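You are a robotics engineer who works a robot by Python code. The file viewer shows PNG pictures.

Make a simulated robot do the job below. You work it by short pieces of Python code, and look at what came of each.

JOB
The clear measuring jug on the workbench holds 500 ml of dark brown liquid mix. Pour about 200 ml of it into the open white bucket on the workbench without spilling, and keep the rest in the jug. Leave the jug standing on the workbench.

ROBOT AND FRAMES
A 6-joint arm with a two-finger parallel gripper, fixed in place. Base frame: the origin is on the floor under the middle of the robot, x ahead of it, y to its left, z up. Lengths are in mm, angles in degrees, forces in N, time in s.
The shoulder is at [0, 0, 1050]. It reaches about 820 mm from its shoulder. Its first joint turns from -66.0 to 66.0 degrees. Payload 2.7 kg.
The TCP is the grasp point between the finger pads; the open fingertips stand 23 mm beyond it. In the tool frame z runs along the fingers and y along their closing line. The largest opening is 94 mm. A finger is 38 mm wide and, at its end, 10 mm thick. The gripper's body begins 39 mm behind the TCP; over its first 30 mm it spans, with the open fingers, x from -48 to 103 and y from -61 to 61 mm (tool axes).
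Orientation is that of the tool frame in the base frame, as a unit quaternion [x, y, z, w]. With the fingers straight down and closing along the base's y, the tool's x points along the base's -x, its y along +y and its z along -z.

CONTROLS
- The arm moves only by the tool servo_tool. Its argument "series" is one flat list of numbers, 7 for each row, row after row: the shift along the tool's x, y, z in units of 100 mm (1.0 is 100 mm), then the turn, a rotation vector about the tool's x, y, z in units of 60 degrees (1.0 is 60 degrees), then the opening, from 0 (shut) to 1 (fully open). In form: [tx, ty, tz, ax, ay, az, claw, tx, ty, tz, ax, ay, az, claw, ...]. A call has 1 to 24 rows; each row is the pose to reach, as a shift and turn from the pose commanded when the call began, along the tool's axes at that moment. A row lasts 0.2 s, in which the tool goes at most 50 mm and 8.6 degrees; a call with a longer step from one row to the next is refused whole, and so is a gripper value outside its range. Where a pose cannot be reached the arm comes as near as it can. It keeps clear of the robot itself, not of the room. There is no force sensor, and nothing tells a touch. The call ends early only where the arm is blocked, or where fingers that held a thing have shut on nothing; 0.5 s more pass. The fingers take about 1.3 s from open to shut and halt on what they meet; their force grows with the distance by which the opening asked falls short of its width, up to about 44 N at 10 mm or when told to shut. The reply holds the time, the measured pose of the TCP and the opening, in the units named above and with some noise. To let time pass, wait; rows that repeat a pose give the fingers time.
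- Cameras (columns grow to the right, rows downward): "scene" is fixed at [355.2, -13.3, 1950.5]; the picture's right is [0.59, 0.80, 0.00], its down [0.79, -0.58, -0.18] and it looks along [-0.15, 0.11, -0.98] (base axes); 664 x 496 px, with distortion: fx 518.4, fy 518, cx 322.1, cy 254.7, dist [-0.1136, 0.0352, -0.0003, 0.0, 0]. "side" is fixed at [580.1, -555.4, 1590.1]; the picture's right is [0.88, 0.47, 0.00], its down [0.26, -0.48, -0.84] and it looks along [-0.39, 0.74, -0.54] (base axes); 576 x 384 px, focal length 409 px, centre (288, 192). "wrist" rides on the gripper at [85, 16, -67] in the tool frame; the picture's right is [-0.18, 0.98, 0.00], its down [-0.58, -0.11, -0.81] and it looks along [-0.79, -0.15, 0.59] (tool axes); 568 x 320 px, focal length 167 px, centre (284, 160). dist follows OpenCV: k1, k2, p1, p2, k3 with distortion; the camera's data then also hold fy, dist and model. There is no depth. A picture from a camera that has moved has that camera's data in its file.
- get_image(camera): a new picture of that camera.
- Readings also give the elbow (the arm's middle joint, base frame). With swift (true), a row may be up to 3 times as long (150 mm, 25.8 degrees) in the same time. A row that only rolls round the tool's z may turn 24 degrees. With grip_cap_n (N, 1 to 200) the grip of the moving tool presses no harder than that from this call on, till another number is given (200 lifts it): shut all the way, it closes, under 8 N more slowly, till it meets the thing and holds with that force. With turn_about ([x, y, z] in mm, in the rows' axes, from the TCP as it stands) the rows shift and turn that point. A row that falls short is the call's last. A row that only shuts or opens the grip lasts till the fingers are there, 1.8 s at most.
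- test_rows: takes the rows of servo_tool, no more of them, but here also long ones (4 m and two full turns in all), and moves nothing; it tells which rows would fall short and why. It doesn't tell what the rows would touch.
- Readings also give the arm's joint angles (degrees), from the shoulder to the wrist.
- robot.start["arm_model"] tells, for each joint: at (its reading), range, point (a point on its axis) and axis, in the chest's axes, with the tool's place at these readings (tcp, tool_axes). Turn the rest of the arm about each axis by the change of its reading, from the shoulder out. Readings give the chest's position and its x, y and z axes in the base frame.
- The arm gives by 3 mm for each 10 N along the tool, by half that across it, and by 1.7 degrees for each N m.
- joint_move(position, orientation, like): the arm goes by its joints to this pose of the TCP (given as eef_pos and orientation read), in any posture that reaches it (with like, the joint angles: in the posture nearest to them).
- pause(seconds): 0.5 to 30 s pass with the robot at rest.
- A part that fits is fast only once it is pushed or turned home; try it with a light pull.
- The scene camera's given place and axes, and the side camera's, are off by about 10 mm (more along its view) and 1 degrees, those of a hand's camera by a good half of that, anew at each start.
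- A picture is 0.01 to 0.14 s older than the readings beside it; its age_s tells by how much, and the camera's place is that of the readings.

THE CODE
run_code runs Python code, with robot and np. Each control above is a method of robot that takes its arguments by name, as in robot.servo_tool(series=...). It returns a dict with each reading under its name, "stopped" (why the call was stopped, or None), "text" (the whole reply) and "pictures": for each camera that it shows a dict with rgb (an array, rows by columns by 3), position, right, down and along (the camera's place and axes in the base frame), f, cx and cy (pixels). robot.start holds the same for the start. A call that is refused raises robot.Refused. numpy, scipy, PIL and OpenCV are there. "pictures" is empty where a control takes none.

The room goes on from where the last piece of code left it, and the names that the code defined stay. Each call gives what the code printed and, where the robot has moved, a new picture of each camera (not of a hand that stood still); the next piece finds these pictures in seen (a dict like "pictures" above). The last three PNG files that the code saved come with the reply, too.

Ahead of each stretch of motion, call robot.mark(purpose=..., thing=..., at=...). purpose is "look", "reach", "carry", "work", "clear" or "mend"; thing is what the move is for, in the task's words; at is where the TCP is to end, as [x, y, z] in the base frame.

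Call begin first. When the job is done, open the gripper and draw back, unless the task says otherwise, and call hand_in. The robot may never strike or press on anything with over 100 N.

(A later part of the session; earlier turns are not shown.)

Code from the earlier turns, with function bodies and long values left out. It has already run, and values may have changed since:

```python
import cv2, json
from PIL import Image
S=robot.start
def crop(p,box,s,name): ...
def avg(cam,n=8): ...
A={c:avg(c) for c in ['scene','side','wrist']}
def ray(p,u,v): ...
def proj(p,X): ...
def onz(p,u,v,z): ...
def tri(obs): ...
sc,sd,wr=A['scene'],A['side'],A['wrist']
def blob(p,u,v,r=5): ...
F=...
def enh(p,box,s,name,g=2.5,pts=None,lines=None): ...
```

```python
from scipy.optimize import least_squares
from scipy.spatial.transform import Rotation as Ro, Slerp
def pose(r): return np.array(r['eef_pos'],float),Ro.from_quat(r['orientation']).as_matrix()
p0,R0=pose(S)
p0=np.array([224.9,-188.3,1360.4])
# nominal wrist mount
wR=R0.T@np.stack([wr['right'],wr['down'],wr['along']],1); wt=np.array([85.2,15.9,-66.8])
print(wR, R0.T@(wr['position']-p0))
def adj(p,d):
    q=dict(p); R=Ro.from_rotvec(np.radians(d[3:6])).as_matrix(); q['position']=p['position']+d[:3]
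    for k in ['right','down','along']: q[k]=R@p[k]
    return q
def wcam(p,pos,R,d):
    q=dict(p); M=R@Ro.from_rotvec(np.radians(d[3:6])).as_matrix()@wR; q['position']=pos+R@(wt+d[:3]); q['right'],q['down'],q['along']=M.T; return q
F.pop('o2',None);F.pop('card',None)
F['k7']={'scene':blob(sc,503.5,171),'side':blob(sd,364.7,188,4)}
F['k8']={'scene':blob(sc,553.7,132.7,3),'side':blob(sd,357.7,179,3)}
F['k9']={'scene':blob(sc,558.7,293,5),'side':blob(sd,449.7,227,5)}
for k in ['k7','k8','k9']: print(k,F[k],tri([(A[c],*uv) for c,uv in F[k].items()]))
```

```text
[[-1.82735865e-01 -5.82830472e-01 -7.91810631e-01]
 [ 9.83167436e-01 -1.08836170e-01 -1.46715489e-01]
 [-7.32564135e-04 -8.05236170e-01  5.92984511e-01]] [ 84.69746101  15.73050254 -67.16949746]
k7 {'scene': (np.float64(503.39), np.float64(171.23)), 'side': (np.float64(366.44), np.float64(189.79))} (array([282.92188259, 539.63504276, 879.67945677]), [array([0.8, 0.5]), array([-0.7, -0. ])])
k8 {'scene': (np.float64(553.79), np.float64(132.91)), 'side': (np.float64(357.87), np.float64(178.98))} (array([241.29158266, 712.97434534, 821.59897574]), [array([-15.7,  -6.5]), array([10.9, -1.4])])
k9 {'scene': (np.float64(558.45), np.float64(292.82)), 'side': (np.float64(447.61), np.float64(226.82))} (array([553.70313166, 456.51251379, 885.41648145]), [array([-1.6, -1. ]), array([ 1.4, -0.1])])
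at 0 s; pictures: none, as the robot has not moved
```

```python
for k in ['k7','k8','k9']: F.pop(k,None)
F['k7']={'scene':(503.4,171.2),'side':(364.7,188.1)}
F['k9']={'scene':(558.8,293.1),'side':(449.5,227)}
ped=[('scene',-1,1,241.5,153),('scene',1,1,290.3,215.7),('scene',1,-1,220.5,266.7),('scene',-1,-1,173.3,201.5),('scene',0,1,264.7,184.3),('scene',0,-1,195.7,233.3),
('side',-1,-1,134.8,265),('side',0,-1,162.8,277.3),('side',1,-1,193.3,290.3),('side',1,1,237.5,245.3)]
tips=[('side',(19,47,23),197.3,133.5),('side',(-19,47,23),216.5,138.3),('wrist',(19,-47,23),200.5,111.3),('wrist',(-19,-47,23),226.3,147),('wrist',(19,47,23),352.3,86.3),('wrist',(-19,47,23),345.5,131),('scene',(-19,57,23),192,333.5),('side',(19,-57,23),144,165.5),('side',(85,16,-67),131,63.3)]
names=list(F); flat=[k for k in names if k[0]=='k' or k=='corner']
def unpack(x):
    C={'scene':adj(sc,x[0:6]),'side':adj(sd,x[6:12]),'wrist':wcam(wr,p0,R0,x[12:18])}
    return C,x[18],x[19:24],dict(zip(names,x[24:].reshape(-1,3)))
def res(x,v=False):
    C,zt,pp,X=unpack(x); r=[]
    r+=list(x[0:3]/8)+list(x[3:6]/.7)+list(x[6:9]/8)+list(x[9:12]/.7)+list(x[12:15]/3.5)+list(x[15:18]/.45)
    for k in names:
        for c,uv in F[k].items():
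            e=proj(C[c],X[k])[0]-uv; r+=list(e/.4)
            if v: print(k,c,e.round(1),X[k].round(1))
        if k in flat: r.append((X[k][2]-zt)/.3)
    for c,a,b,u,w in ped:
        e=proj(C[c],[a*pp[0]+pp[3],b*pp[1]+pp[4],pp[2]])[0]-(u,w); r+=list(e/.5)
        if v: print('ped',c,e.round(1))
    r+=[pp[3]/1,pp[4]/1]
    for c,t,u,w in tips:
        e=proj(C[c],p0+R0@t)[0]-(u,w); r+=list(e/1.2)
        if v: print('tip',c,t,e.round(1))
    return np.array(r)
x0=np.r_[np.zeros(18),885,90,90,890,0,0,np.concatenate([tri([(A[c],*uv) for c,uv in F[k].items()])[0] for k in names])]
s=least_squares(res,x0,loss='soft_l1'); xs=s.x; res(xs,True); print(xs[:24].round(2), s.cost)
print(np.sqrt(np.diag(np.linalg.inv(s.jac.T@s.jac)))[:30].round(2))
C,zt,_,XF=unpack(xs)
```

```text
k1 scene [ 0.1 -0. ] [234.4 -64.9 896.7]
k1 side [-0.1  0. ] [234.4 -64.9 896.7]
k2 scene [0.2 0. ] [ 322.  -136.5  896.8]
k2 side [-0.   0.1] [ 322.  -136.5  896.8]
k2 wrist [-0.1 -0.2] [ 322.  -136.5  896.8]
k3 scene [-0.  0.] [661.6 240.7 896.7]
k3 side [-0.  -0.1] [661.6 240.7 896.7]
k3 wrist [0. 0.] [661.6 240.7 896.7]
k4 scene [-0.  0.] [589.6 -68.9 896.7]
k4 wrist [0. 0.] [589.6 -68.9 896.7]
k5 scene [ 0.1 -0. ] [528.5 -64.9 896.7]
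k5 side [-0.   0.1] [528.5 -64.9 896.7]
k6 scene [-0.   0.1] [719.5  54.3 896.7]
k6 side [-0.  -0.1] [719.5  54.3 896.7]
corner scene [-0.5 -0. ] [ 200.6 -246.4  896.7]
corner side [ 0.3 -0.1] [ 200.6 -246.4  896.7]
btn scene [-0. -0.] [371.2 367.  994.5]
btn side [ 0.1 -0.1] [371.2 367.  994.5]
btn wrist [-0. -0.] [371.2 367.  994.5]
o1 scene [0.2 0.1] [522.9 462.1 985.2]
o1 side [-0.5  0. ] [522.9 462.1 985.2]
stamp scene [-0.1 -0.2] [549.6 202.1 954.2]
stamp side [0.1 0.1] [549.6 202.1 954.2]
stamp wrist [0.  0.2] [549.6 202.1 954.2]
k7 scene [-0.1 -0.1] [280.4 514.5 896.7]
k7 side [0.2 0. ] [280.4 514.5 896.7]
k9 scene [-0.1 -0.1] [551.  435.1 896.7]
k9 side [ 0.2 -0. ] [551.  435.1 896.7]
ped scene [-0.1 -0. ]
ped scene [-0.4  0.5]
ped scene [-0.1  0.1]
ped scene [ 0.1 -0.3]
ped scene [ 0.5 -0.3]
ped scene [0.8 0.2]
ped side [ 0.  -0.1]
ped side [-0.1  0. ]
ped side [-0.6  0.4]
ped side [-0.2 -0.3]
tip side (19, 47, 23) [-1.4 -0.4]
tip side (-19, 47, 23) [0.9 0.2]
tip wrist (19, -47, 23) [ 0.3 -0.5]
tip wrist (-19, -47, 23) [1.1 1.1]
tip wrist (19, 47, 23) [-0.2 -1.1]
tip wrist (-19, 47, 23) [-0.5  1.8]
tip scene (-19, 57, 23) [-0.1  0.3]
tip side (19, -57, 23) [-1.1 -1.4]
tip side (85, 16, -67) [2.4 6.6]
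[ 1.0100e+00 -3.3600e+00 -6.0200e+00 -4.4000e-01  4.2000e-01 -4.9000e-01
 -2.5300e+00 -2.5000e-01 -2.0400e+00 -4.0000e-02 -5.0000e-02  1.9000e-01
 -8.5200e+00  2.7400e+00  1.6000e-01  2.0000e-02 -2.9000e-01  1.5000e-01
  8.9673e+02  8.7730e+01  8.8200e+01  9.0712e+02  2.2000e-01  1.6000e-01] 19.17759547051537
[2.96 3.59 4.12 0.22 0.21 0.17 3.69 3.09 2.86 0.14 0.18 0.17 0.84 0.64
 0.9  0.16 0.2  0.2  3.23 0.72 0.69 3.42 0.97 0.95 1.62 1.24 3.24 1.95
 1.27 3.24]
at 0 s; pictures: none, as the robot has not moved
```

```python
def circ(c,r,n=120,R=np.eye(3)):
    t=np.linspace(0,2*np.pi,n+1); return np.array(c)+np.c_[r*np.cos(t),r*np.sin(t),0*t]@R.T
def fitcirc(obs,x0,z=None):
    def f(x):
        r=[]
        for p,pts in obs:
            for u,v in pts:
                X=onz(p,u,v,x[2] if z is None else z); r.append(np.hypot(*(X[:2]-x[:2]))-x[3])
        return np.array(r)
    s=least_squares(f,x0,loss='soft_l1'); return s.x,s.fun.round(1)
rimobs=[(C['scene'],[(255,420),(257,402),(262,393),(270,385.5),(280,381.5),(290,380.5),(324.5,415),(322,428),(316,439),(306,447.5),(288,452),(275,449),(265,443),(258,433)]),
(C['side'],[(278,318),(282,307),(290,299),(298,294),(350.5,322),(349,330),(340,340),(333.5,344.5),(316.5,348.5),(303.5,346.5),(294.5,342.5),(286,335.5),(279.5,326)]),
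(C['wrist'],[(296.5,81.5),(306.5,73),(314,70.3),(322,69.5),(331,71.5),(295,102),(300,107.5),(309.5,111.5),(318.5,112.5)])]
rim,e=fitcirc(rimobs,[400,-130,1040,60]);print(rim,e)
# liquid silhouette
def sil(p,c,rmax,n=48):
    g=p['avg'][...,1]; out=[]
    from scipy.ndimage import map_coordinates as mc
    for a in np.linspace(0,2*np.pi,n,endpoint=False):
        t=np.arange(rmax*0.45,rmax,.1); u=c[0]+t*np.cos(a); v=c[1]+t*np.sin(a)
        ok=v<g.shape[0]-1.5
        val=mc(g,[v-.5,u-.5],order=1,mode='nearest'); d=val[15:]-val[:-15]; d[~ok[15:]]=0; i=d.argmax()
        if d[i]>35:
            mid=(val[max(i-5,0)]+val[min(i+20,len(val)-1)])/2; j=i+np.argmin(abs(val[i:i+16]-mid)); out.append((u[j],v[j]))
    return np.array(out)
SL={'scene':sil(sc,(292,410),34),'side':sil(sd,(312,355),38),'wrist':sil(wr,(313,72),27)}
def sd_hull(p,X,pts):
    h=cv2.convexHull(proj(p,X).astype(np.float32)*1).astype(np.float32); q=proj(p,X)
    from scipy.spatial import ConvexHull
    H=ConvexHull(q); return (pts@H.equations[:,:2].T+H.equations[:,2]).max(1)
def fl(x):
    X=np.r_[circ([x[0],x[1],zt+3],x[2]),circ([x[0],x[1],x[4]],x[3])]
    return np.concatenate([sd_hull(C[c],X,SL[c]) for c in SL])
s=least_squares(fl,[rim[0],rim[1],45,52,970],loss='soft_l1',f_scale=.4); liq=s.x; print(liq,np.abs(s.fun).mean())
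h=liq[4]-zt-3; print('vol',np.pi*h/3*(liq[2]**2+liq[3]**2+liq[2]*liq[3])/1000)
bobs=[(C['side'],[(281,205),(283,196),(293,186.5),(310,180.8),(327,179.3),(345,181.5),(362,188),(374,199),(377.5,210),(371,223),(357.5,230.5),(333,235),(310,232),(292,223)]),
(C['scene'],[(379,217.7),(443,282),(319,280),(381,343)])]
bk,e=fitcirc(bobs,[330,100,1070,100]);print(bk,e)
L=[circ(rim[:3],rim[3]),circ([liq[0],liq[1],zt+3],liq[2]),circ([liq[0],liq[1],liq[4]],liq[3]),circ(bk[:3],bk[3])]
enh(C['scene'],(230,205,460,465),4,'a.png',1,lines=L);enh(C['side'],(255,170,395,384),5,'b.png',1,lines=L);enh(C['wrist'],(265,0,568,125),5,'c.png',1,lines=L)
for nm,o in {'spout':[('scene',322.5,391),('side',328,288.8),('wrist',345,88)],'hcorner':[('scene',248,442),('side',292,357),('wrist',281,96)]}.items(): print(nm,tri([(C[c],u,v) for c,u,v in o]))
```

```text
[ 402.25495511 -133.37733799 1042.89021879   59.26961773] [-1.2 -0.1  0.5  0.9  0.1 -0.2  0.8  0.1  0.3  0.5  0.6  0.5  1.3  0.4
  1.4 -0.4 -1.9 -0.9 -0.1  0.2 -1.7 -1.  -0.2 -0.3 -0.3 -0.4  1.   1.9
  0.5 -0.4 -0.5 -0.  -0.3 -1.8 -2.4  1.7]
[ 402.01849677 -133.56773747   47.19943702   51.67313633  965.37143411] 0.336940119501647
vol 504.33124659074406
[ 312.48291446  128.74444557 1081.93244352  104.57814877] [-1.1  0.1  0.7 -0.7 -0.3  0.4  0.6 -0.8 -0.6 -0.3 -1.1  0.5  1.2 -0.3
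  0.5  0.3 -0.5  3.1]
spout (array([ 399.93281032,  -64.45387711, 1044.75367702]), [array([-1.8, -1. ]), array([1.7, 0.3]), array([0.2, 0.1])])
hcorner (array([ 398.17150389, -218.11276761, 1038.22962354]), [array([-0.3,  1.7]), array([-3.7,  1.3]), array([2.4, 0.5])])
at 0 s; pictures: a.png, b.png, c.png
```

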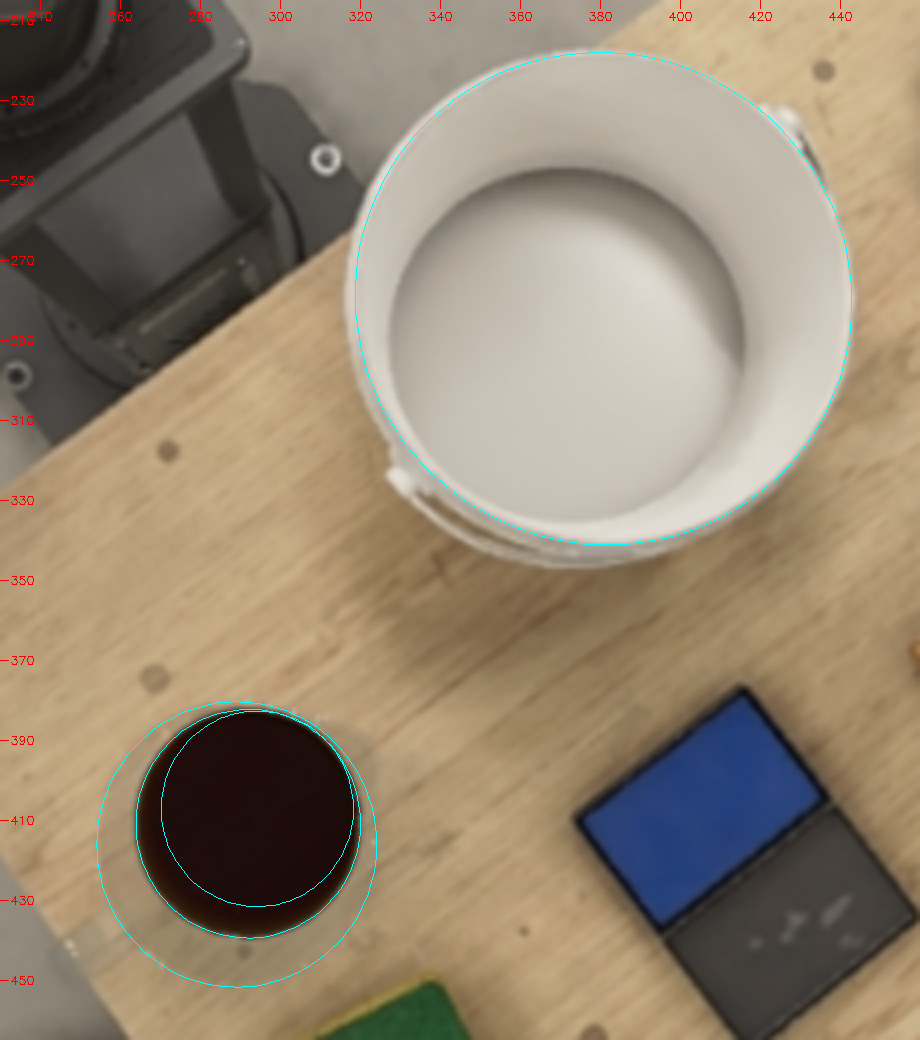

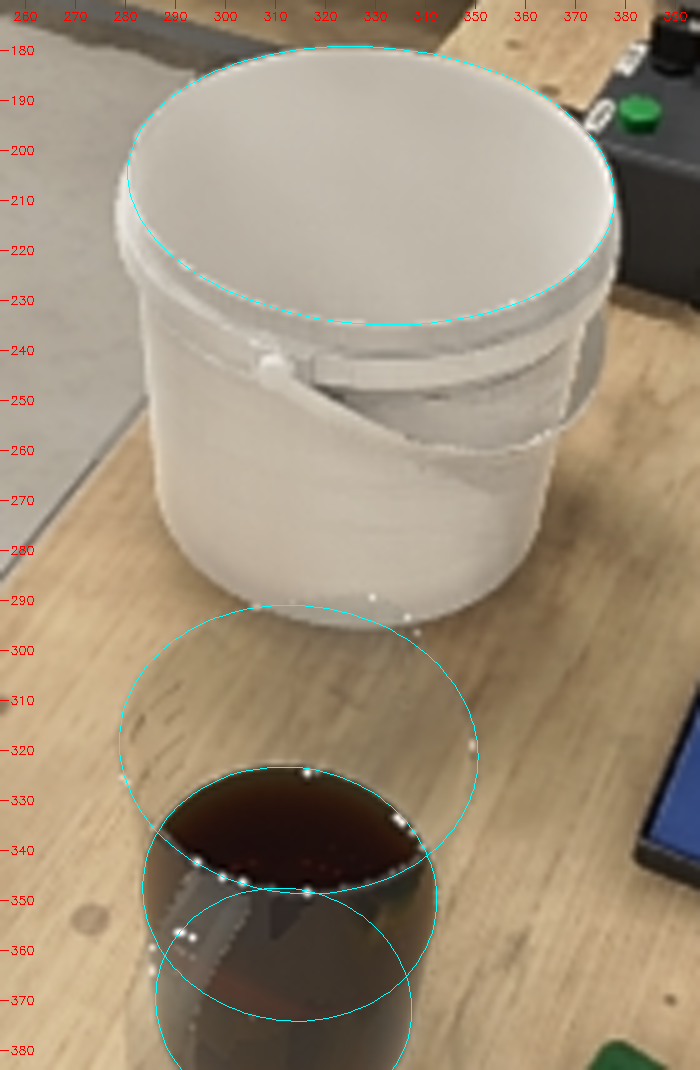

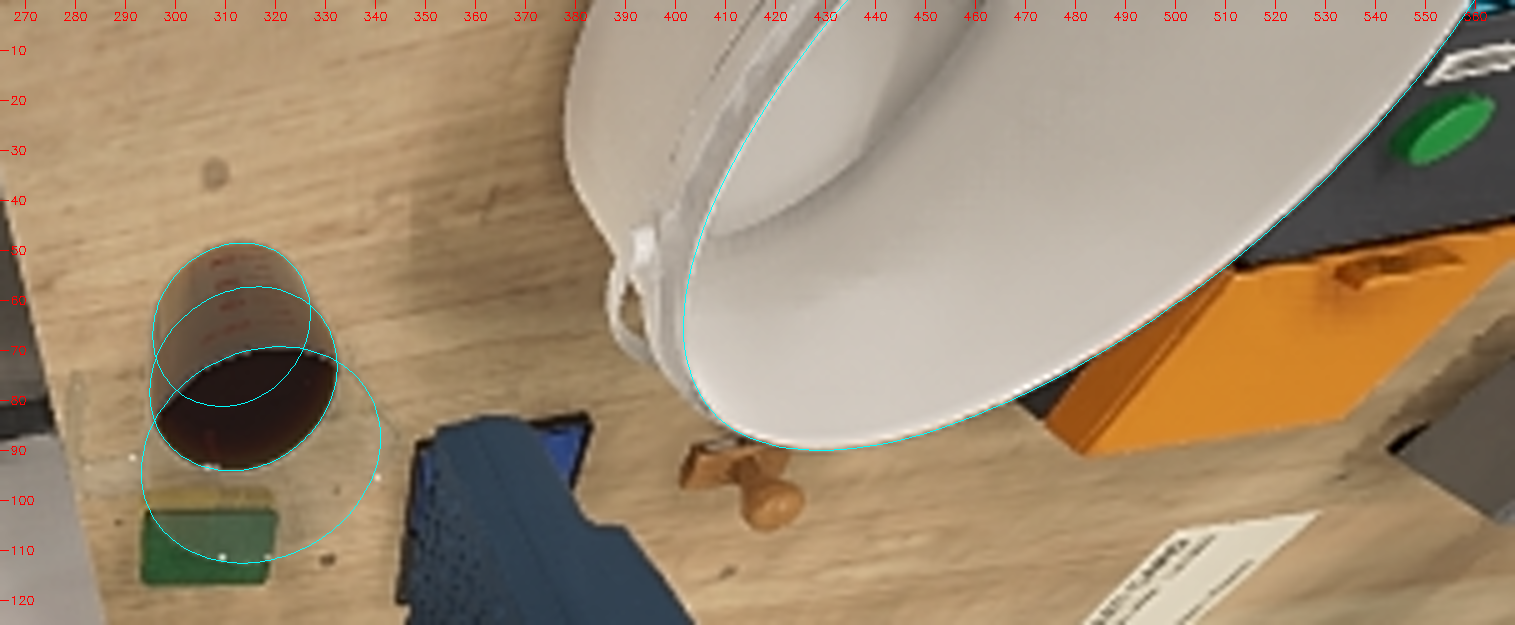

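```python
def onx(p,u,v,x):
    d=ray(p,u,v); return p['position']+d*(x-p['position'][0])/d[0]
for uv in [(256.5,431.5),(246,439),(242,443),(262.5,441),(252,448.5),(248,451.5)]: print('scene',uv,onz(C['scene'],*uv,1035).round(1))
for uv in [(293,345.5),(304.5,349),(287,355),(298,360),(281,370),(293.5,375)]: print('side',uv,onz(C['side'],*uv,1035).round(1))
for uv,x in [((280,74.5),390),((278.5,80),399),((282,80),399),((283,92.5),390),((292,91.5),390),((283,99.5),408),((293,98),408)]: print('wrist',uv,onx(C['wrist'],*uv,x).round(1))
# pad extent
for uv,y in [((384,156),47),((170,179),-47)]:
    d=R0.T@ray(C['wrist'],*uv); o=R0.T@(C['wrist']['position']-p0); print('pad',o+d*(y-o[1])/d[1])
AM=S['arm_model']; q0=np.array(AM['at']); idx=[0,1,3,4,5,6]; rng=np.array(AM['range'])
def fk(q):
    p=np.array(AM['tcp']); R=np.array(AM['tool_axes']).T
    for i in idx[::-1]:
        M=Ro.from_rotvec(np.array(AM['axis'][i])*np.radians(q[i]-q0[i])).as_matrix(); c=np.array(AM['point'][i]); p=c+M@(p-c); R=M@R
    return p+[0,0,1050],R
def ik(p,R,qi):
    def f(x):
        q=np.zeros(7);q[idx]=x; a,B=fk(q); return np.r_[a-p,Ro.from_matrix(B@R.T).as_rotvec()*300]
    s=least_squares(f,np.array(qi)[idx]); q=np.zeros(7);q[idx]=s.x; return q,np.abs(s.fun).max()
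def Rz(a): return Ro.from_euler('z',a,degrees=True).as_matrix()
def Rx(a): return Ro.from_euler('x',a,degrees=True).as_matrix()
def Rg(th,yaw,sg):
    t=np.radians(th); z=np.array([0,np.cos(t),-np.sin(t)]); x=sg*np.array([0,np.sin(t),np.cos(t)]); return Rz(yaw)@np.stack([x,np.cross(z,x),z],1)
for th in [0,20,40]:
  for sg in [1,-1]:
    print(th,sg); q=q0
    W=[(p0,R0),(np.array([399,-222,1000]),Rg(th,-2,sg)),(np.array([380,-200,1210]),Rg(th,-2,sg))]
    for tl in [45,66]: W.append((np.array([315,100,1150 if tl==45 else 1120])+Rx(-tl)@[0,-160,-43],Rg(th+tl,-2,sg)))
    for (a,Ra),(b,Rb) in zip(W,W[1:]):
        sl=Slerp([0,1],Ro.from_matrix([Ra,Rb]))
        for t in np.linspace(0,1,8): q,e=ik(a+(b-a)*t,sl(t).as_matrix(),q)
        print('  ',b.round(),q.round(),round(e,1))
```

```text
scene (256.5, 431.5) [ 390.7 -194.6 1035. ]
scene (246, 439) [ 390.2 -216.5 1035. ]
scene (242, 443) [ 391.6 -226.  1035. ]
scene (262.5, 441) [ 409.6 -195.7 1035. ]
scene (252, 448.5) [ 409.1 -217.6 1035. ]
scene (248, 451.5) [ 409.1 -226.  1035. ]
side (293, 345.5) [ 392.9 -192.6 1035. ]
side (304.5, 349) [ 411.6 -189.8 1035. ]
side (287, 355) [ 392.6 -212.  1035. ]
side (298, 360) [ 411.4 -211.8 1035. ]
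side (281, 370) [ 396.7 -238.6 1035. ]
side (293.5, 375) [ 416.8 -237.  1035. ]
wrist (280, 74.5) [ 390.  -226.7  938.7]
wrist (278.5, 80) [ 399.  -232.9  950.6]
wrist (282, 80) [ 399.  -222.5  954.2]
wrist (283, 92.5) [ 390.  -217.6 1033.1]
wrist (292, 91.5) [ 390.  -194.2 1035.7]
wrist (283, 99.5) [ 408.  -221.1 1036.3]
wrist (293, 98) [ 408.  -194.3 1037.1]
pad [ 19.39879141  47.         -27.61121292]
pad [ 18.7562634  -47.         -27.34295994]
0 1
   [ 399 -222 1000] [ 43.  61.   0.  61.  65. 124.  51.] 0.0
   [ 380 -200 1210] [ 44.  37.   0.  63.  81. 131.  76.] 0.0
   [ 315.  -44. 1233.] [ 22.   0.   0.  92.  43. 103.  74.] 0.0
   [ 315.   -4. 1249.] [ 5. -5.  0. 90. 24. 96. 89.] 0.0
0 -1
   [ 399 -222 1000] [  43.   61.    0.   61.   65.  124. -129.] 0.0
   [ 380 -200 1210] [  44.   37.    0.   63.   81.  131. -104.] 0.0
   [ 315.  -44. 1233.] [  22.    0.    0.   92.   43.  103. -106.] 0.0
   [ 315.   -4. 1249.] [  5.  -5.   0.  90.  24.  96. -91.] 0.0
20 1
   [ 399 -222 1000] [ 41.  53.   0.  66.  51. 111.  47.] 0.0
   [ 380 -200 1210] [ 42.  34.   0.  59.  63. 125.  71.] 0.0
   [ 315.  -44. 1233.] [13. -3.  0. 91. 25. 96. 81.] 0.0
   [ 315.   -4. 1249.] [-6. -6.  0. 92.  4. 94. 98.] 0.0
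20 -1
   [ 399 -222 1000] [  41.   53.    0.   66.   51.  111. -133.] 0.0
   [ 380 -200 1210] [  42.   34.    0.   59.   63.  125. -109.] 0.0
   [ 315.  -44. 1233.] [ 13.  -3.   0.  91.  25.  96. -99.] 0.0
   [ 315.   -4. 1249.] [ -6.  -6.   0.  92.   4.  94. -82.] 0.0
40 1
   [ 399 -222 1000] [38. 45.  0. 73. 39. 96. 47.] 0.0
   [ 380 -200 1210] [ 38.  29.   0.  59.  45. 118.  67.] 0.0
   [ 315.  -44. 1233.] [ 2. -6.  0. 94.  5. 92. 90.] 0.0
   [ 315.   -4. 1249.] [-16.  -6.   0.  95. -15.  95. 107.] 0.0
40 -1
   [ 399 -222 1000] [  38.   45.    0.   73.   39.   96. -133.] 0.0
   [ 380 -200 1210] [  38.   29.    0.   59.   45.  118. -113.] 0.0
   [ 315.  -44. 1233.] [  2.  -6.   0.  94.   5.  92. -90.] 0.0
   [ 315.   -4. 1249.] [-16.  -6.   0.  95. -15.  95. -73.] 0.0
at 0 s; pictures: none, as the robot has not moved
```

```python
cmd=[np.array([224.7,-188.3,1360.4]),Ro.from_matrix(np.array(AM['tool_axes']).T).as_matrix()]
def rows(traj):
    out=[]
    for p,R,g in traj: out+=list(cmd[1].T@(p-cmd[0])/100)+list(np.degrees(Ro.from_matrix(cmd[1].T@R).as_rotvec())/60)+[g]
    return [float(v) for v in out]
def steps(traj):
    T=[(cmd[0],cmd[1],0)]+list(traj)
    return max(np.linalg.norm(b[0]-a[0]) for a,b in zip(T,T[1:])),max(np.degrees(Ro.from_matrix(a[1].T@b[1]).magnitude()) for a,b in zip(T,T[1:]))
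def go(traj,**k):
    global last
    r=robot.servo_tool(series=rows(traj),**k); cmd[0],cmd[1]=traj[-1][0].copy(),traj[-1][1].copy(); last=r
    p,R=pose(r); print(r['text']); print('stopped',r['stopped'],'err',(p-cmd[0]).round(1),np.degrees(Ro.from_matrix(R@cmd[1].T).as_rotvec()).round(2)); return r
def ss(t): t=np.clip(t,0,1); return t*t*(3-2*t)
RG=Rg(45,-1.3,-1); G=np.array([400.2,-227.5,1003.]); PRE=G-70*RG[:,2]
sl=Slerp([0,1],Ro.from_matrix([cmd[1],RG])); ctrl=PRE-110*RG[:,2]
N=19; T=[]
for i in range(1,N+1):
    u=ss(i/N); T.append(((1-u)**2*cmd[0]+2*u*(1-u)*ctrl+u*u*PRE,sl(u).as_matrix(),1-0.35*u))
print(steps(T)); t=robot.test_rows(series=rows(T)); print(t['text'])
```

```text
(np.float64(35.234196577796624), np.float64(7.677835689980562))
every row is in reach
at 0 s; pictures: scene, wrist, side
```

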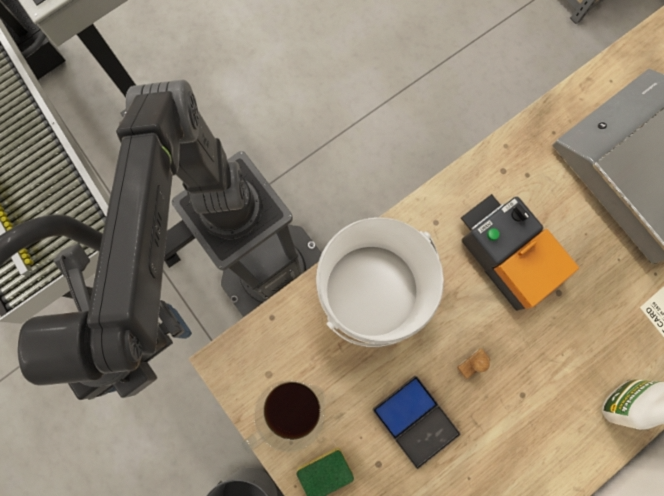

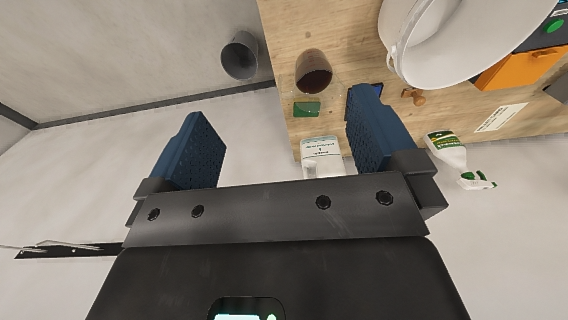

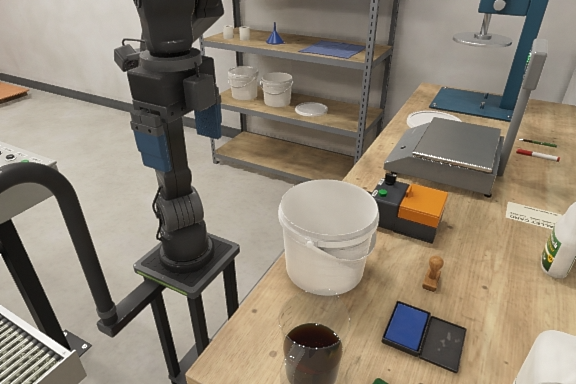

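```python
robot.mark(purpose='reach',thing='clear measuring jug',at=G.tolist())
r=go(T)
B={c:avg(c,6) for c in ['scene','side','wrist']}
p1,R1=cmd[0].copy(),cmd[1].copy()
w1=wcam(B['wrist'],*pose(r),xs[12:18])
def box(c,h,R=np.eye(3)):
    s=np.array([[-1,-1,-1],[1,-1,-1],[1,1,-1],[-1,1,-1],[-1,-1,-1],[-1,-1,1],[1,-1,1],[1,-1,-1],[1,-1,1],[1,1,1],[1,1,-1],[1,1,1],[-1,1,1],[-1,1,-1],[-1,1,1],[-1,-1,1]]); return np.array(c)+(s*h)@R.T
enh(w1,(190,0,380,190),5,'a.png',1,lines=L[:3]+[box([400.2,-227.5,990],[9.5,4.5,50])]);enh(w1,(190,0,380,190),5,'b.png',2)
```

```text
t: 4.3
eef_pos: [398.7, -278.2, 1052.1]
orientation: [-0.645, 0.66, 0.269, 0.275]
opening: 61.5
joint angles: [41.1, 46.2, 0.0, 57.9, 34.5, 105.6, -129.4]
elbow: [189.7, -163.5, 1253.0]
joints allow a turn about the tool's z of: [300.0, -40.0]
chest position: [-0.7, -0.0, 1049.6]
chest axes: [[1.0, 0.0, 0.0], [0.0, 1.0, 0.0], [0.0, 0.0, 1.0]]
stopped None err [-0.4 -1.2 -0.4] [ 0.26  0.01 -0.01]
scene None 0.683287
side None 0.69870675
wrist None 3.4084823
at 4 s; pictures: scene, wrist, side, a.png, b.png
```

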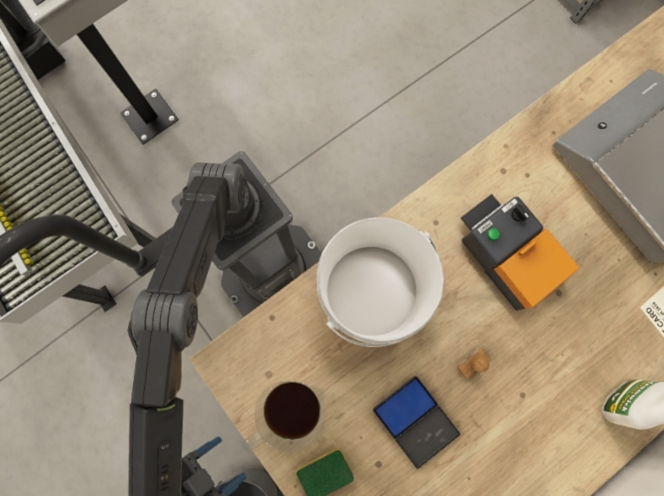

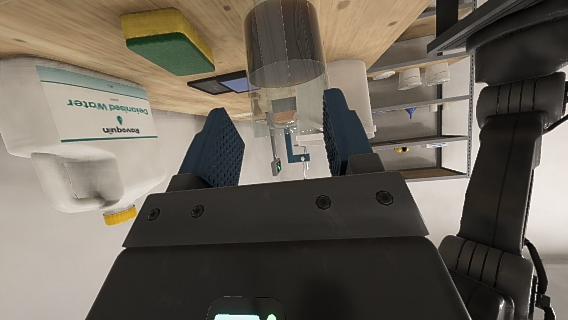

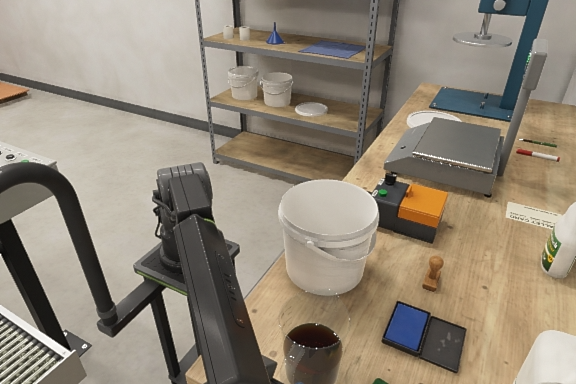

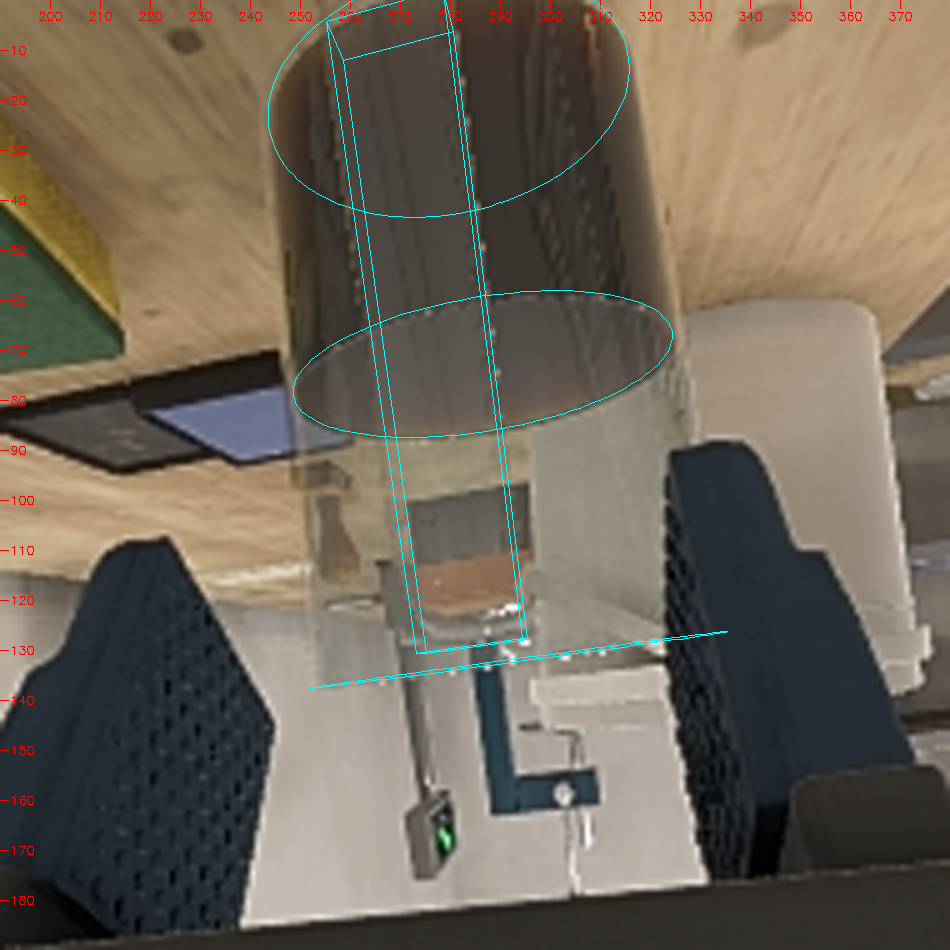

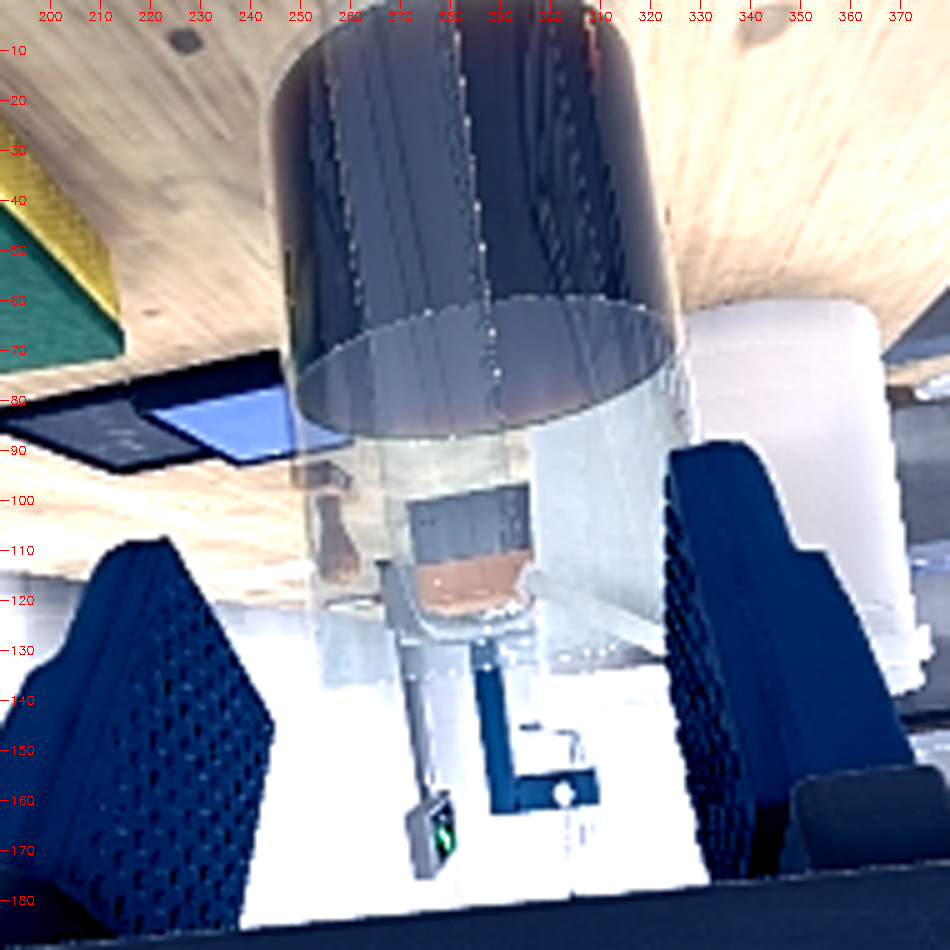

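```python
for uv in [(280.3,80),(280.3,86),(280.7,91)]: print(onx(C['wrist'],*uv,400).round(1))
G=np.array([400.4,-226.0,1003.])
N=7; a=cmd[0].copy(); T=[(a+(G-a)*ss(i/N),RG,0.65-0.2*ss(i/N)) for i in range(1,N+1)]+[(G,RG,0.0)]
robot.mark(purpose='reach',thing='clear measuring jug',at=G.tolist())
r=go(T)
D={c:avg(c,6) for c in ['scene','side','wrist']}
pg,Rgm=pose(r)
w2=wcam(D['wrist'],pg,Rgm,xs[12:18])
def cams(D,r): return {'scene':adj(D['scene'],xs[0:6]),'side':adj(D['side'],xs[6:12]),'wrist':wcam(D['wrist'],*pose(r),xs[12:18])}
CD=cams(D,r)
enh(w2,(190,0,380,190),5,'a.png',1,lines=L[:3]);enh(CD['scene'],(200,365,345,495),6,'b.png',1,lines=L[:3])
```

```text
[ 400.  -227.8  950.5]
[ 400.  -227.4  982.6]
[ 400.  -226.  1007.8]
t: 7.0
eef_pos: [399.0, -226.1, 1002.0]
orientation: [-0.646, 0.661, 0.266, 0.273]
opening: 22.0
joint angles: [36.9, 43.0, 0.0, 73.1, 35.0, 93.2, -132.9]
elbow: [190.4, -143.8, 1267.6]
joints allow a turn about the tool's z of: [300.0, -40.0]
chest position: [-0.7, -0.0, 1049.6]
chest axes: [[1.0, 0.0, 0.0], [0.0, 1.0, 0.0], [0.0, 0.0, 1.0]]
stopped None err [-1.4 -0.1 -1. ] [-0.18 -0.06 -0.04]
scene None 0.6831775
side None 0.69792384
wrist None 2.8381777
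at 7 s; pictures: scene, wrist, side, a.png, b.png
```

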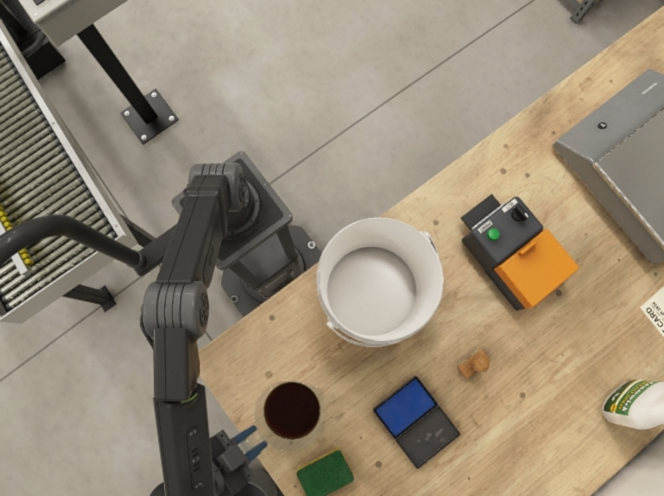

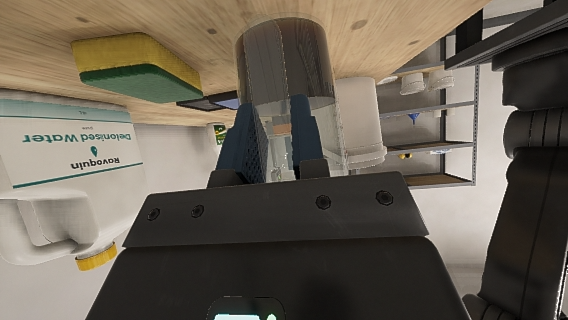

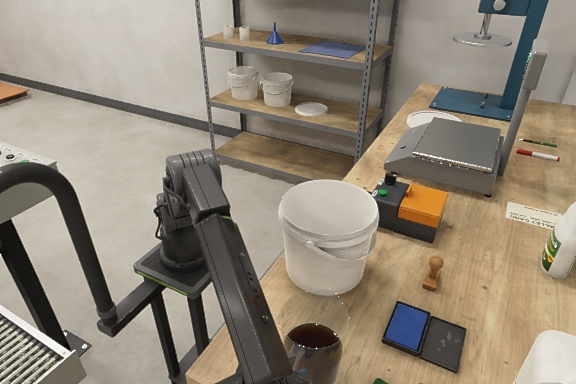

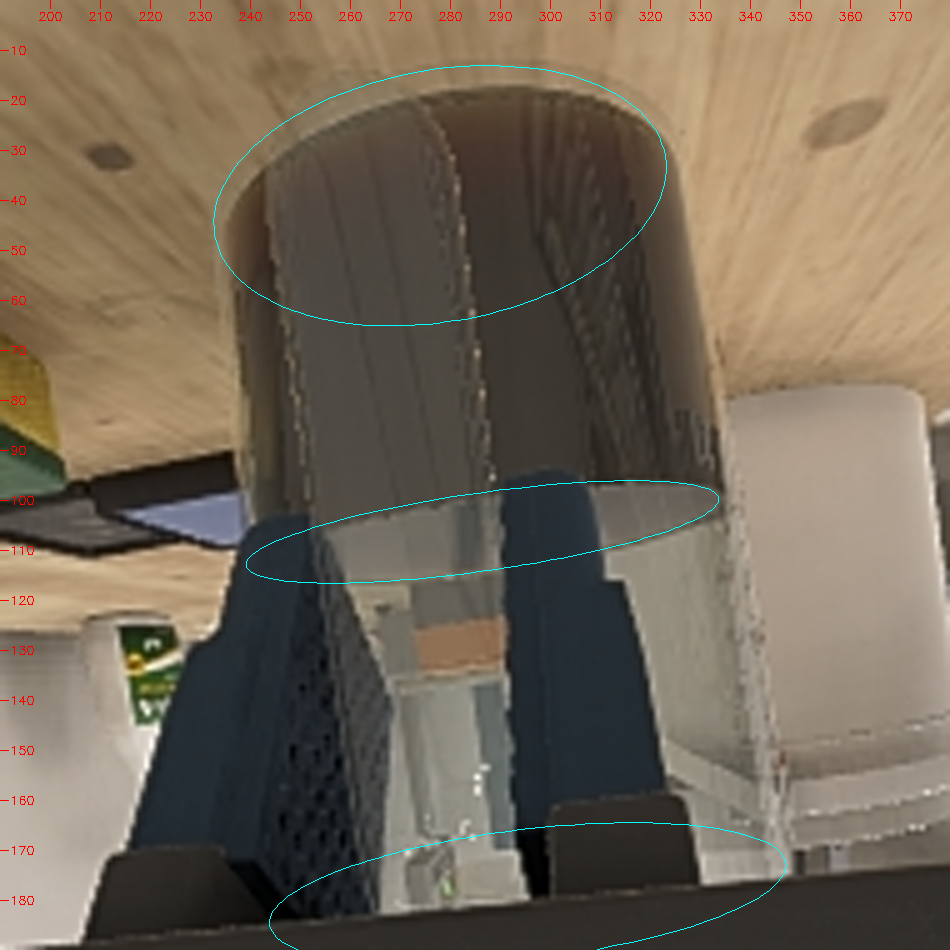

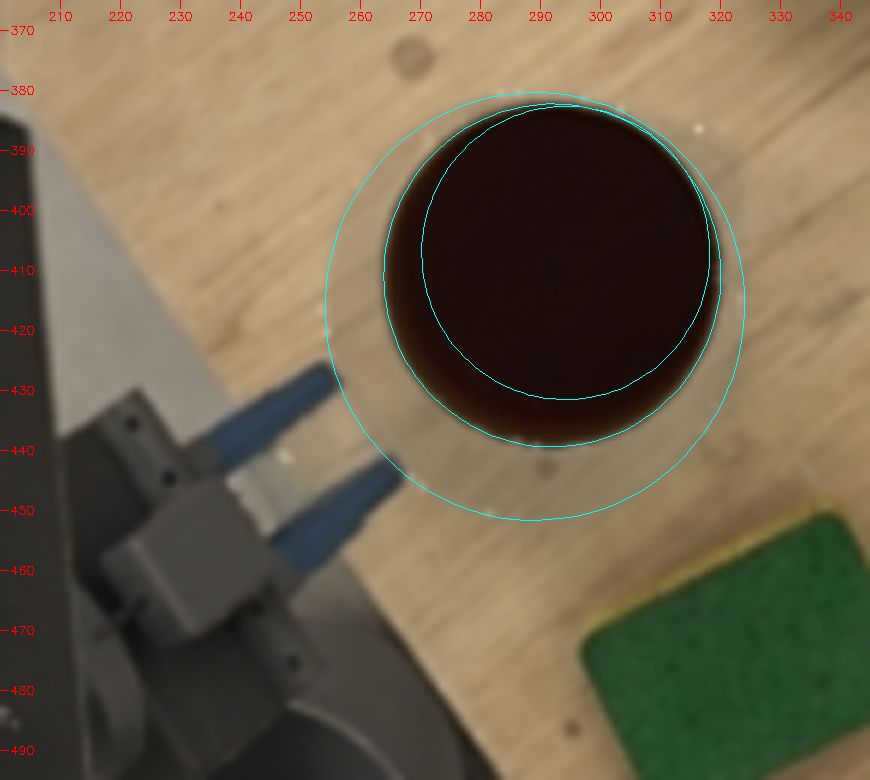

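```python
rG=r
pB,RB=np.array([398.7,-278.2,1052.1]),Ro.from_quat([-0.645,0.66,0.269,0.275]).as_matrix()
def toolpose(p):
    M=np.stack([p['right'],p['down'],p['along']],1); R=Ro.from_matrix(M@np.linalg.inv(wR)).as_matrix(); return p['position']-R@wt,R
print(toolpose(B['wrist'])[0],toolpose(D['wrist'])[0],toolpose(wr)[0])
for k in flat:
    for nm,w in [('w1',w1),('w2',w2)]:
        uv=proj(w,XF[k])[0]
        if 0<uv[0]<568 and -5<uv[1]<170: print(k,nm,uv.round(1))
enh(w2,(150,0,450,130),4,'a.png',2);enh(w1,(150,0,450,130),4,'b.png',2)
```

```text
[ 398.60153933 -276.52042486 1053.98040737] [ 399.6635548  -225.92119777 1003.99119014] [ 225.401459   -188.47050146 1360.77050146]
k1 w1 [392.7  22.4]
k1 w2 [413.6  41.1]
k2 w1 [342.7   3.2]
k2 w2 [357.5  22.4]
k3 w1 [230.  101.7]
k3 w2 [226.1 114.9]
k4 w1 [188.8  67.6]
k4 w2 [173.8  89.1]
k5 w1 [219.4  61.7]
k5 w2 [208.9  82.9]
k6 w1 [178.8  93.7]
k6 w2 [168.  110.8]
k7 w1 [326.5  98.3]
k7 w2 [328.9 108.5]
k9 w1 [270.3 104.8]
k9 w2 [269.6 115.5]
at 7 s; pictures: a.png, b.png
```

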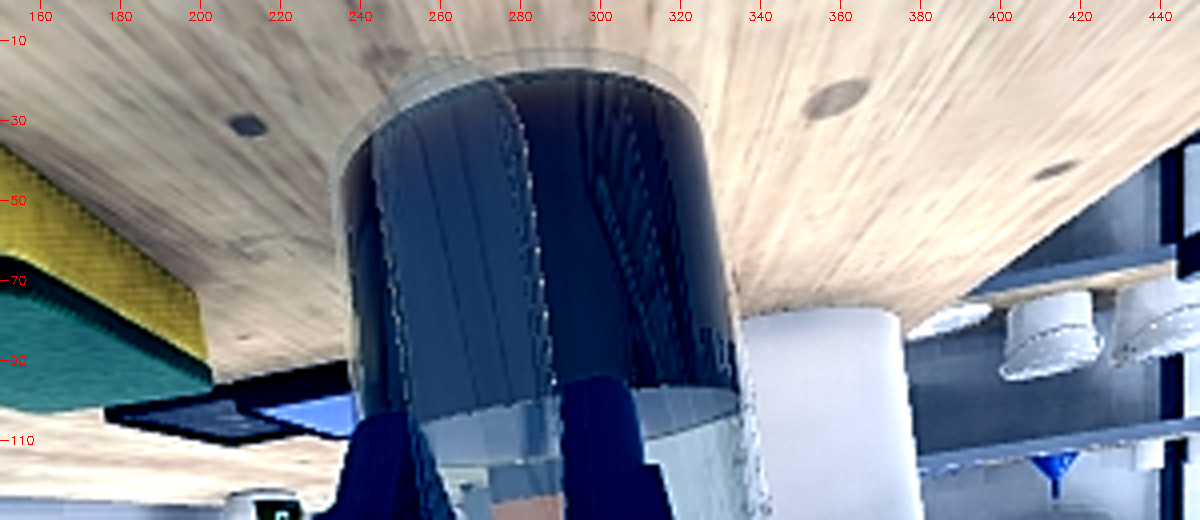

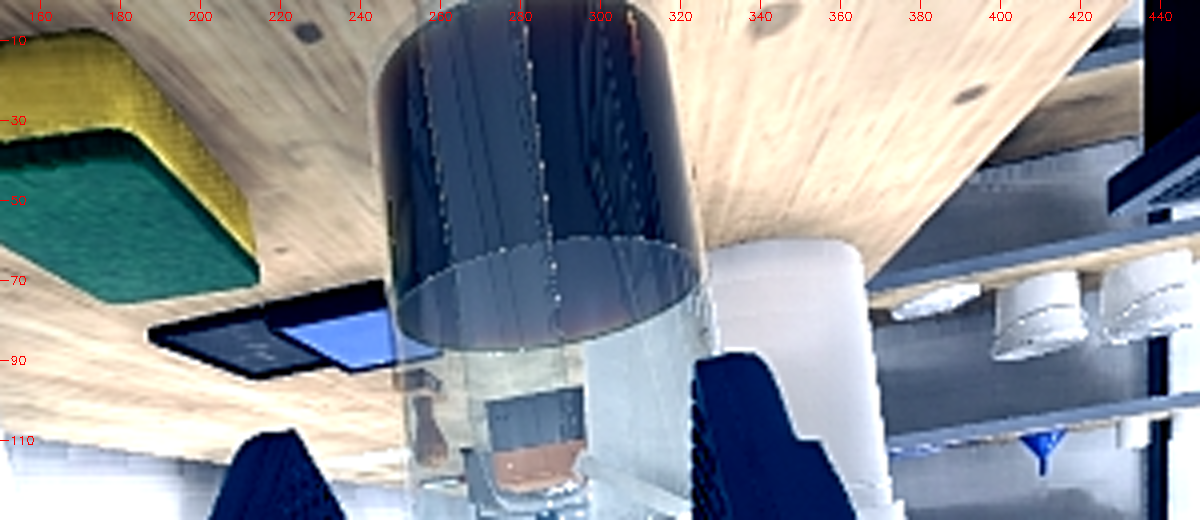

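```python
from scipy.ndimage import map_coordinates as mc, gaussian_filter as gf
from scipy.spatial import ConvexHull
F['k1'].update(w1=(392.5,23.5),w2=(413.7,42.3)); F['k2'].update(w2=(359,24.4)); F['k5'].update(w1=(220.2,62.4),w2=(210,84.3))
F['k10']={'scene':(291,443),'w1':(227.1,8.2),'w2':(211.9,31.3)}
names=list(F); flat=[k for k in names if k[0]=='k' or k=='corner']
def cdist(p,X,pts):
    q=proj(p,X); a=q[:-1]; d=q[1:]-a; pts=np.atleast_2d(pts)
    t=np.clip(((pts[:,None]-a)*d).sum(-1)/((d*d).sum(-1)+1e-12),0,1); e=pts[:,None]-(a+t[...,None]*d); n=np.linalg.norm(e,axis=-1); j=n.argmin(1); i=np.arange(len(pts))
    return n[i,j]*np.sign(d[j,0]*e[i,j,1]-d[j,1]*e[i,j,0])
def snap(p,pts,w=1.8):
    pts=np.array(pts,float); out=[]; tg=np.gradient(pts,axis=0); tg/=np.linalg.norm(tg,axis=1)[:,None]
    for c,t in zip(pts,tg):
        n=np.array([-t[1],t[0]]); s_=np.arange(-w-1,w+1.01,.1); pr=0
        for o in [-1,0,1]:
            q=c+o*t+s_[:,None]*n; pr=pr+np.stack([mc(p['avg'][...,k],[q[:,1]-.5,q[:,0]-.5],order=3,mode='nearest') for k in range(3)],1)
        g=np.linalg.norm(pr[20:]-pr[:-20],axis=1); out.append(c+s_[10+g.argmax()]*n)
    return np.array(out)
E={('w2','bot'):snap(w2,[(236.5,40.5),(243,33.5),(249,29),(255,25),(263,22),(270,19.5),(280,18),(290,17.3),(305,18),(312,20),(318,23),(321.5,27)]),
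('w2','top'):np.r_[snap(w2,[(258,105.5),(270,102),(283,99),(312,96.3),(325,96.5),(331,97.7)]),snap(w2,[(262,116.3),(268,116),(312,110),(319,108),(325,106),(331,103.5)])],
('w1','top'):snap(w1,[(252,73),(265,65.3),(280,60.8),(295,59.2),(310,59.7),(320,63),(324,68.5),(318,75),(305,81.7),(290,86),(275,87.3),(265,86.8)]),
('w1','bot'):snap(w1,[(244.5,20),(247,14),(252,8),(258,3.5)])}
def unpack2(x):
    Cc={'scene':adj(sc,x[0:6]),'side':adj(sd,x[6:12])}
    for j,(nm,p,pp,RR) in enumerate([('wrist',wr,p0,R0),('w1',B['wrist'],p1,R1),('w2',D['wrist'],G,RG)]):
        d=x[24+6*j:30+6*j]; Cc[nm]=wcam(p,pp+d[:3],Ro.from_rotvec(np.radians(d[3:])).as_matrix()@RR,x[12:18])
    return Cc,x[18],x[19:24],x[42:50],dict(zip(names,x[50:].reshape(-1,3)))
def res2(x,v=False):
    Cc,zt,pp,J,X=unpack2(x); r=[]
    r+=list(x[0:3]/8)+list(x[3:6]/.7)+list(x[6:9]/8)+list(x[9:12]/.7)+list(x[12:15]/5)+list(x[15:18]/.45)+list(x[24:42]/np.tile([.5,.5,.5,.15,.15,.15],3))
    for k in names:
        for c,uv in F[k].items():
            e=proj(Cc[c],X[k])[0]-uv; r+=list(e/.3)
            if v and abs(e).max()>.4: print(k,c,e.round(1))
        if k in flat: r.append((X[k][2]-zt)/.3)
    for c,a,b,u,w in ped: r+=list((proj(Cc[c],[a*pp[0]+pp[3],b*pp[1]+pp[4],pp[2]])[0]-(u,w))/.5)
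    r+=[pp[3],pp[4]]
    for c,t,u,w in tips[:-1]: r+=list((proj(Cc[c],p0+R0@t)[0]-(u,w))/1.2)
    cb=circ([J[0],J[1],J[2]],J[3]); ct=circ([J[0],J[1],J[4]],J[5]); cr=circ([J[0],J[1],J[6]],J[7])
    for (c,w),pts in E.items():
        e=cdist(Cc[c],cb if w=='bot' else ct,pts); r+=list(e/.3)
        if v: print(c,w,e.round(1))
    for c in SL: 
        e=sd_hull(Cc[c],np.r_[cb,ct],SL[c]); r+=list(e/.6)
        if v: print(c,np.median(e).round(2))
    for (p,pts),c in zip(rimobs,['scene','side','wrist']): r+=list(cdist(Cc[c],cr,np.array(pts))/.7)
    r+=list(cdist(Cc['w1'],cr,np.array([(256,137.3),(266.5,136.2),(280.5,134.3),(303,131.4),(310.5,130.4)]))/.7)
    return np.array(r)
XF['k10']=onz(C['scene'],291,443,zt)
x0=np.r_[xs[:24],np.zeros(18),402,-133.5,904,47.5,965.5,52,1043,59.3,np.concatenate([XF[k] for k in names])]
s=least_squares(res2,x0,loss='soft_l1',max_nfev=30); x2=s.x; res2(x2,True); print(x2[:50].round(2),s.cost)
C2,zt,_,J,XF=unpack2(x2); h=J[4]-J[2]; print('vol',np.pi*h/3*(J[3]**2+J[5]**2+J[3]*J[5])/1000)
```

```text
corner scene [-0.8  0. ]
o1 side [-0.6  0. ]
k10 scene [ 0.5 -0.2]
w2 bot [-0.1  0.4  0.  -0.  -0.1 -0.2 -0.1 -0.  -0.1 -0.   0.1  0.1]
w2 top [ 0.1 -0.1  0.5 -0.   0.1  0.3 -0.1  0.2  0.   0.1  0.1  0.5]
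w1 top [ 0.4 -0.1 -0.   0.1  0.3 -1.8  0.3  0.2  0.3  0.4 -0.2  0. ]
w1 bot [ 0.   0.1  0.2 -0.1]
scene -0.04
side -0.04
wrist 0.02
[-1.50000e-01 -5.53000e+00 -6.82000e+00 -2.90000e-01  3.90000e-01
 -5.00000e-01 -4.01000e+00  1.10000e-01 -2.09000e+00  2.00000e-02
 -8.00000e-02  1.60000e-01 -8.55000e+00  2.38000e+00  4.00000e-02
 -1.10000e-01 -1.90000e-01  1.40000e-01  8.98310e+02  8.75300e+01
  8.80200e+01  9.08510e+02  4.10000e-01  4.80000e-01  6.00000e-02
  2.00000e-02  1.10000e-01 -4.00000e-02 -1.00000e-01 -1.00000e-02
 -2.80000e-01  2.80000e-01  2.80000e-01  8.00000e-02 -2.00000e-02
 -2.00000e-02  2.80000e-01 -1.90000e-01 -4.40000e-01 -3.30000e-01
  7.00000e-02  5.00000e-02  4.01350e+02 -1.33150e+02  9.03340e+02
  4.78000e+01  9.66470e+02  5.16600e+01  1.04406e+03  5.91800e+01] 85.96963572326034
vol 490.7839538763937
at 7 s; pictures: none, as the robot has not moved
```

```python
np.set_printoptions(suppress=True,linewidth=160)
xs=x2.copy()
H=J[6]-J[2]; r0=J[3]; kk=(J[5]-J[3])/h; VS=500/490.8
zz=(np.arange(400)+.5)*H/400; rr=r0+kk*zz
def vol(n,d):
    # volume of the cone with n.x<d (jug frame, origin at inner floor)
    s_=np.hypot(n[0],n[1])+1e-9; a=np.clip((n[2]*zz-d)/s_/rr,-1,1); return VS*(rr**2*(np.arccos(a)-a*np.sqrt(1-a*a))).sum()*H/400/1000
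def keep(t,lip,head=0):
    t=np.radians(t); n=np.array([0,-np.sin(t),np.cos(t)]); return vol(n,n@[0,lip[0],lip[1]]+head)
print(H,r0,kk,r0+kk*H)
for t in range(42,72,2): print(t,[round(keep(t,l,hd)) for l,hd in [((68,H),0),((68,H),2),((62,H),0),((56.5,H),0),((56.5,H),2)]])
for c,uv in [('scene',(322.8,391.3)),('side',(329,289)),('wrist',(345,88))]: print(onz(C2[c],*uv,J[6]).round(1))
bobs=[(C2['side'],bobs[0][1]),(C2['scene'],[(379,217.7),(443,282),(319,280),(381,341)]),(C2['wrist'],[(430,89.5),(470,83),(510,53),(550,10)])]
bk,e=fitcirc(bobs,bk);print(bk,e)
# jug frame in tool frame
d=x2[36:42]; pgr=G+d[:3]; Rgr=Ro.from_rotvec(np.radians(d[3:])).as_matrix()@RG
jR=Rgr.T@Rz(-1.3); jt=Rgr.T@(J[:3]-pgr); LIP=np.array([0,68,H]); print(jt, jt+jR@LIP)
```

```text
140.72546559587727 47.80354044386198 0.061031818195141724 56.39227147553623
42 [654, 678, 702, 747, 772]
44 [616, 641, 668, 716, 741]
46 [577, 602, 631, 682, 708]
48 [535, 560, 593, 647, 673]
50 [490, 516, 551, 609, 636]
52 [442, 469, 507, 568, 596]
54 [395, 421, 460, 524, 554]
56 [348, 374, 414, 479, 508]
58 [304, 328, 369, 433, 463]
60 [261, 285, 325, 389, 418]
62 [221, 243, 283, 346, 374]
64 [184, 205, 243, 304, 331]
66 [149, 169, 205, 265, 291]
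68 [118, 135, 170, 227, 252]
70 [89, 105, 137, 191, 215]
[ 403.2  -62.8 1044.1]
[ 397.3  -62.8 1044.1]
[ 400.1  -64.5 1044.1]
[ 311.83656585  128.72516341 1083.17173448  104.29970715] [-1.1  0.   0.7 -0.5  0.   0.8  0.9 -0.5 -0.3 -0.1 -0.9  0.7  1.4 -0.2  0.4  0.2 -0.2  0.2 -0.8 13.1 -0.5 -4.2]
[  3.59368281   1.2578743  135.96920259] [-143.69891738    1.34949723   83.69551701]
at 7 s; pictures: none, as the robot has not moved
```

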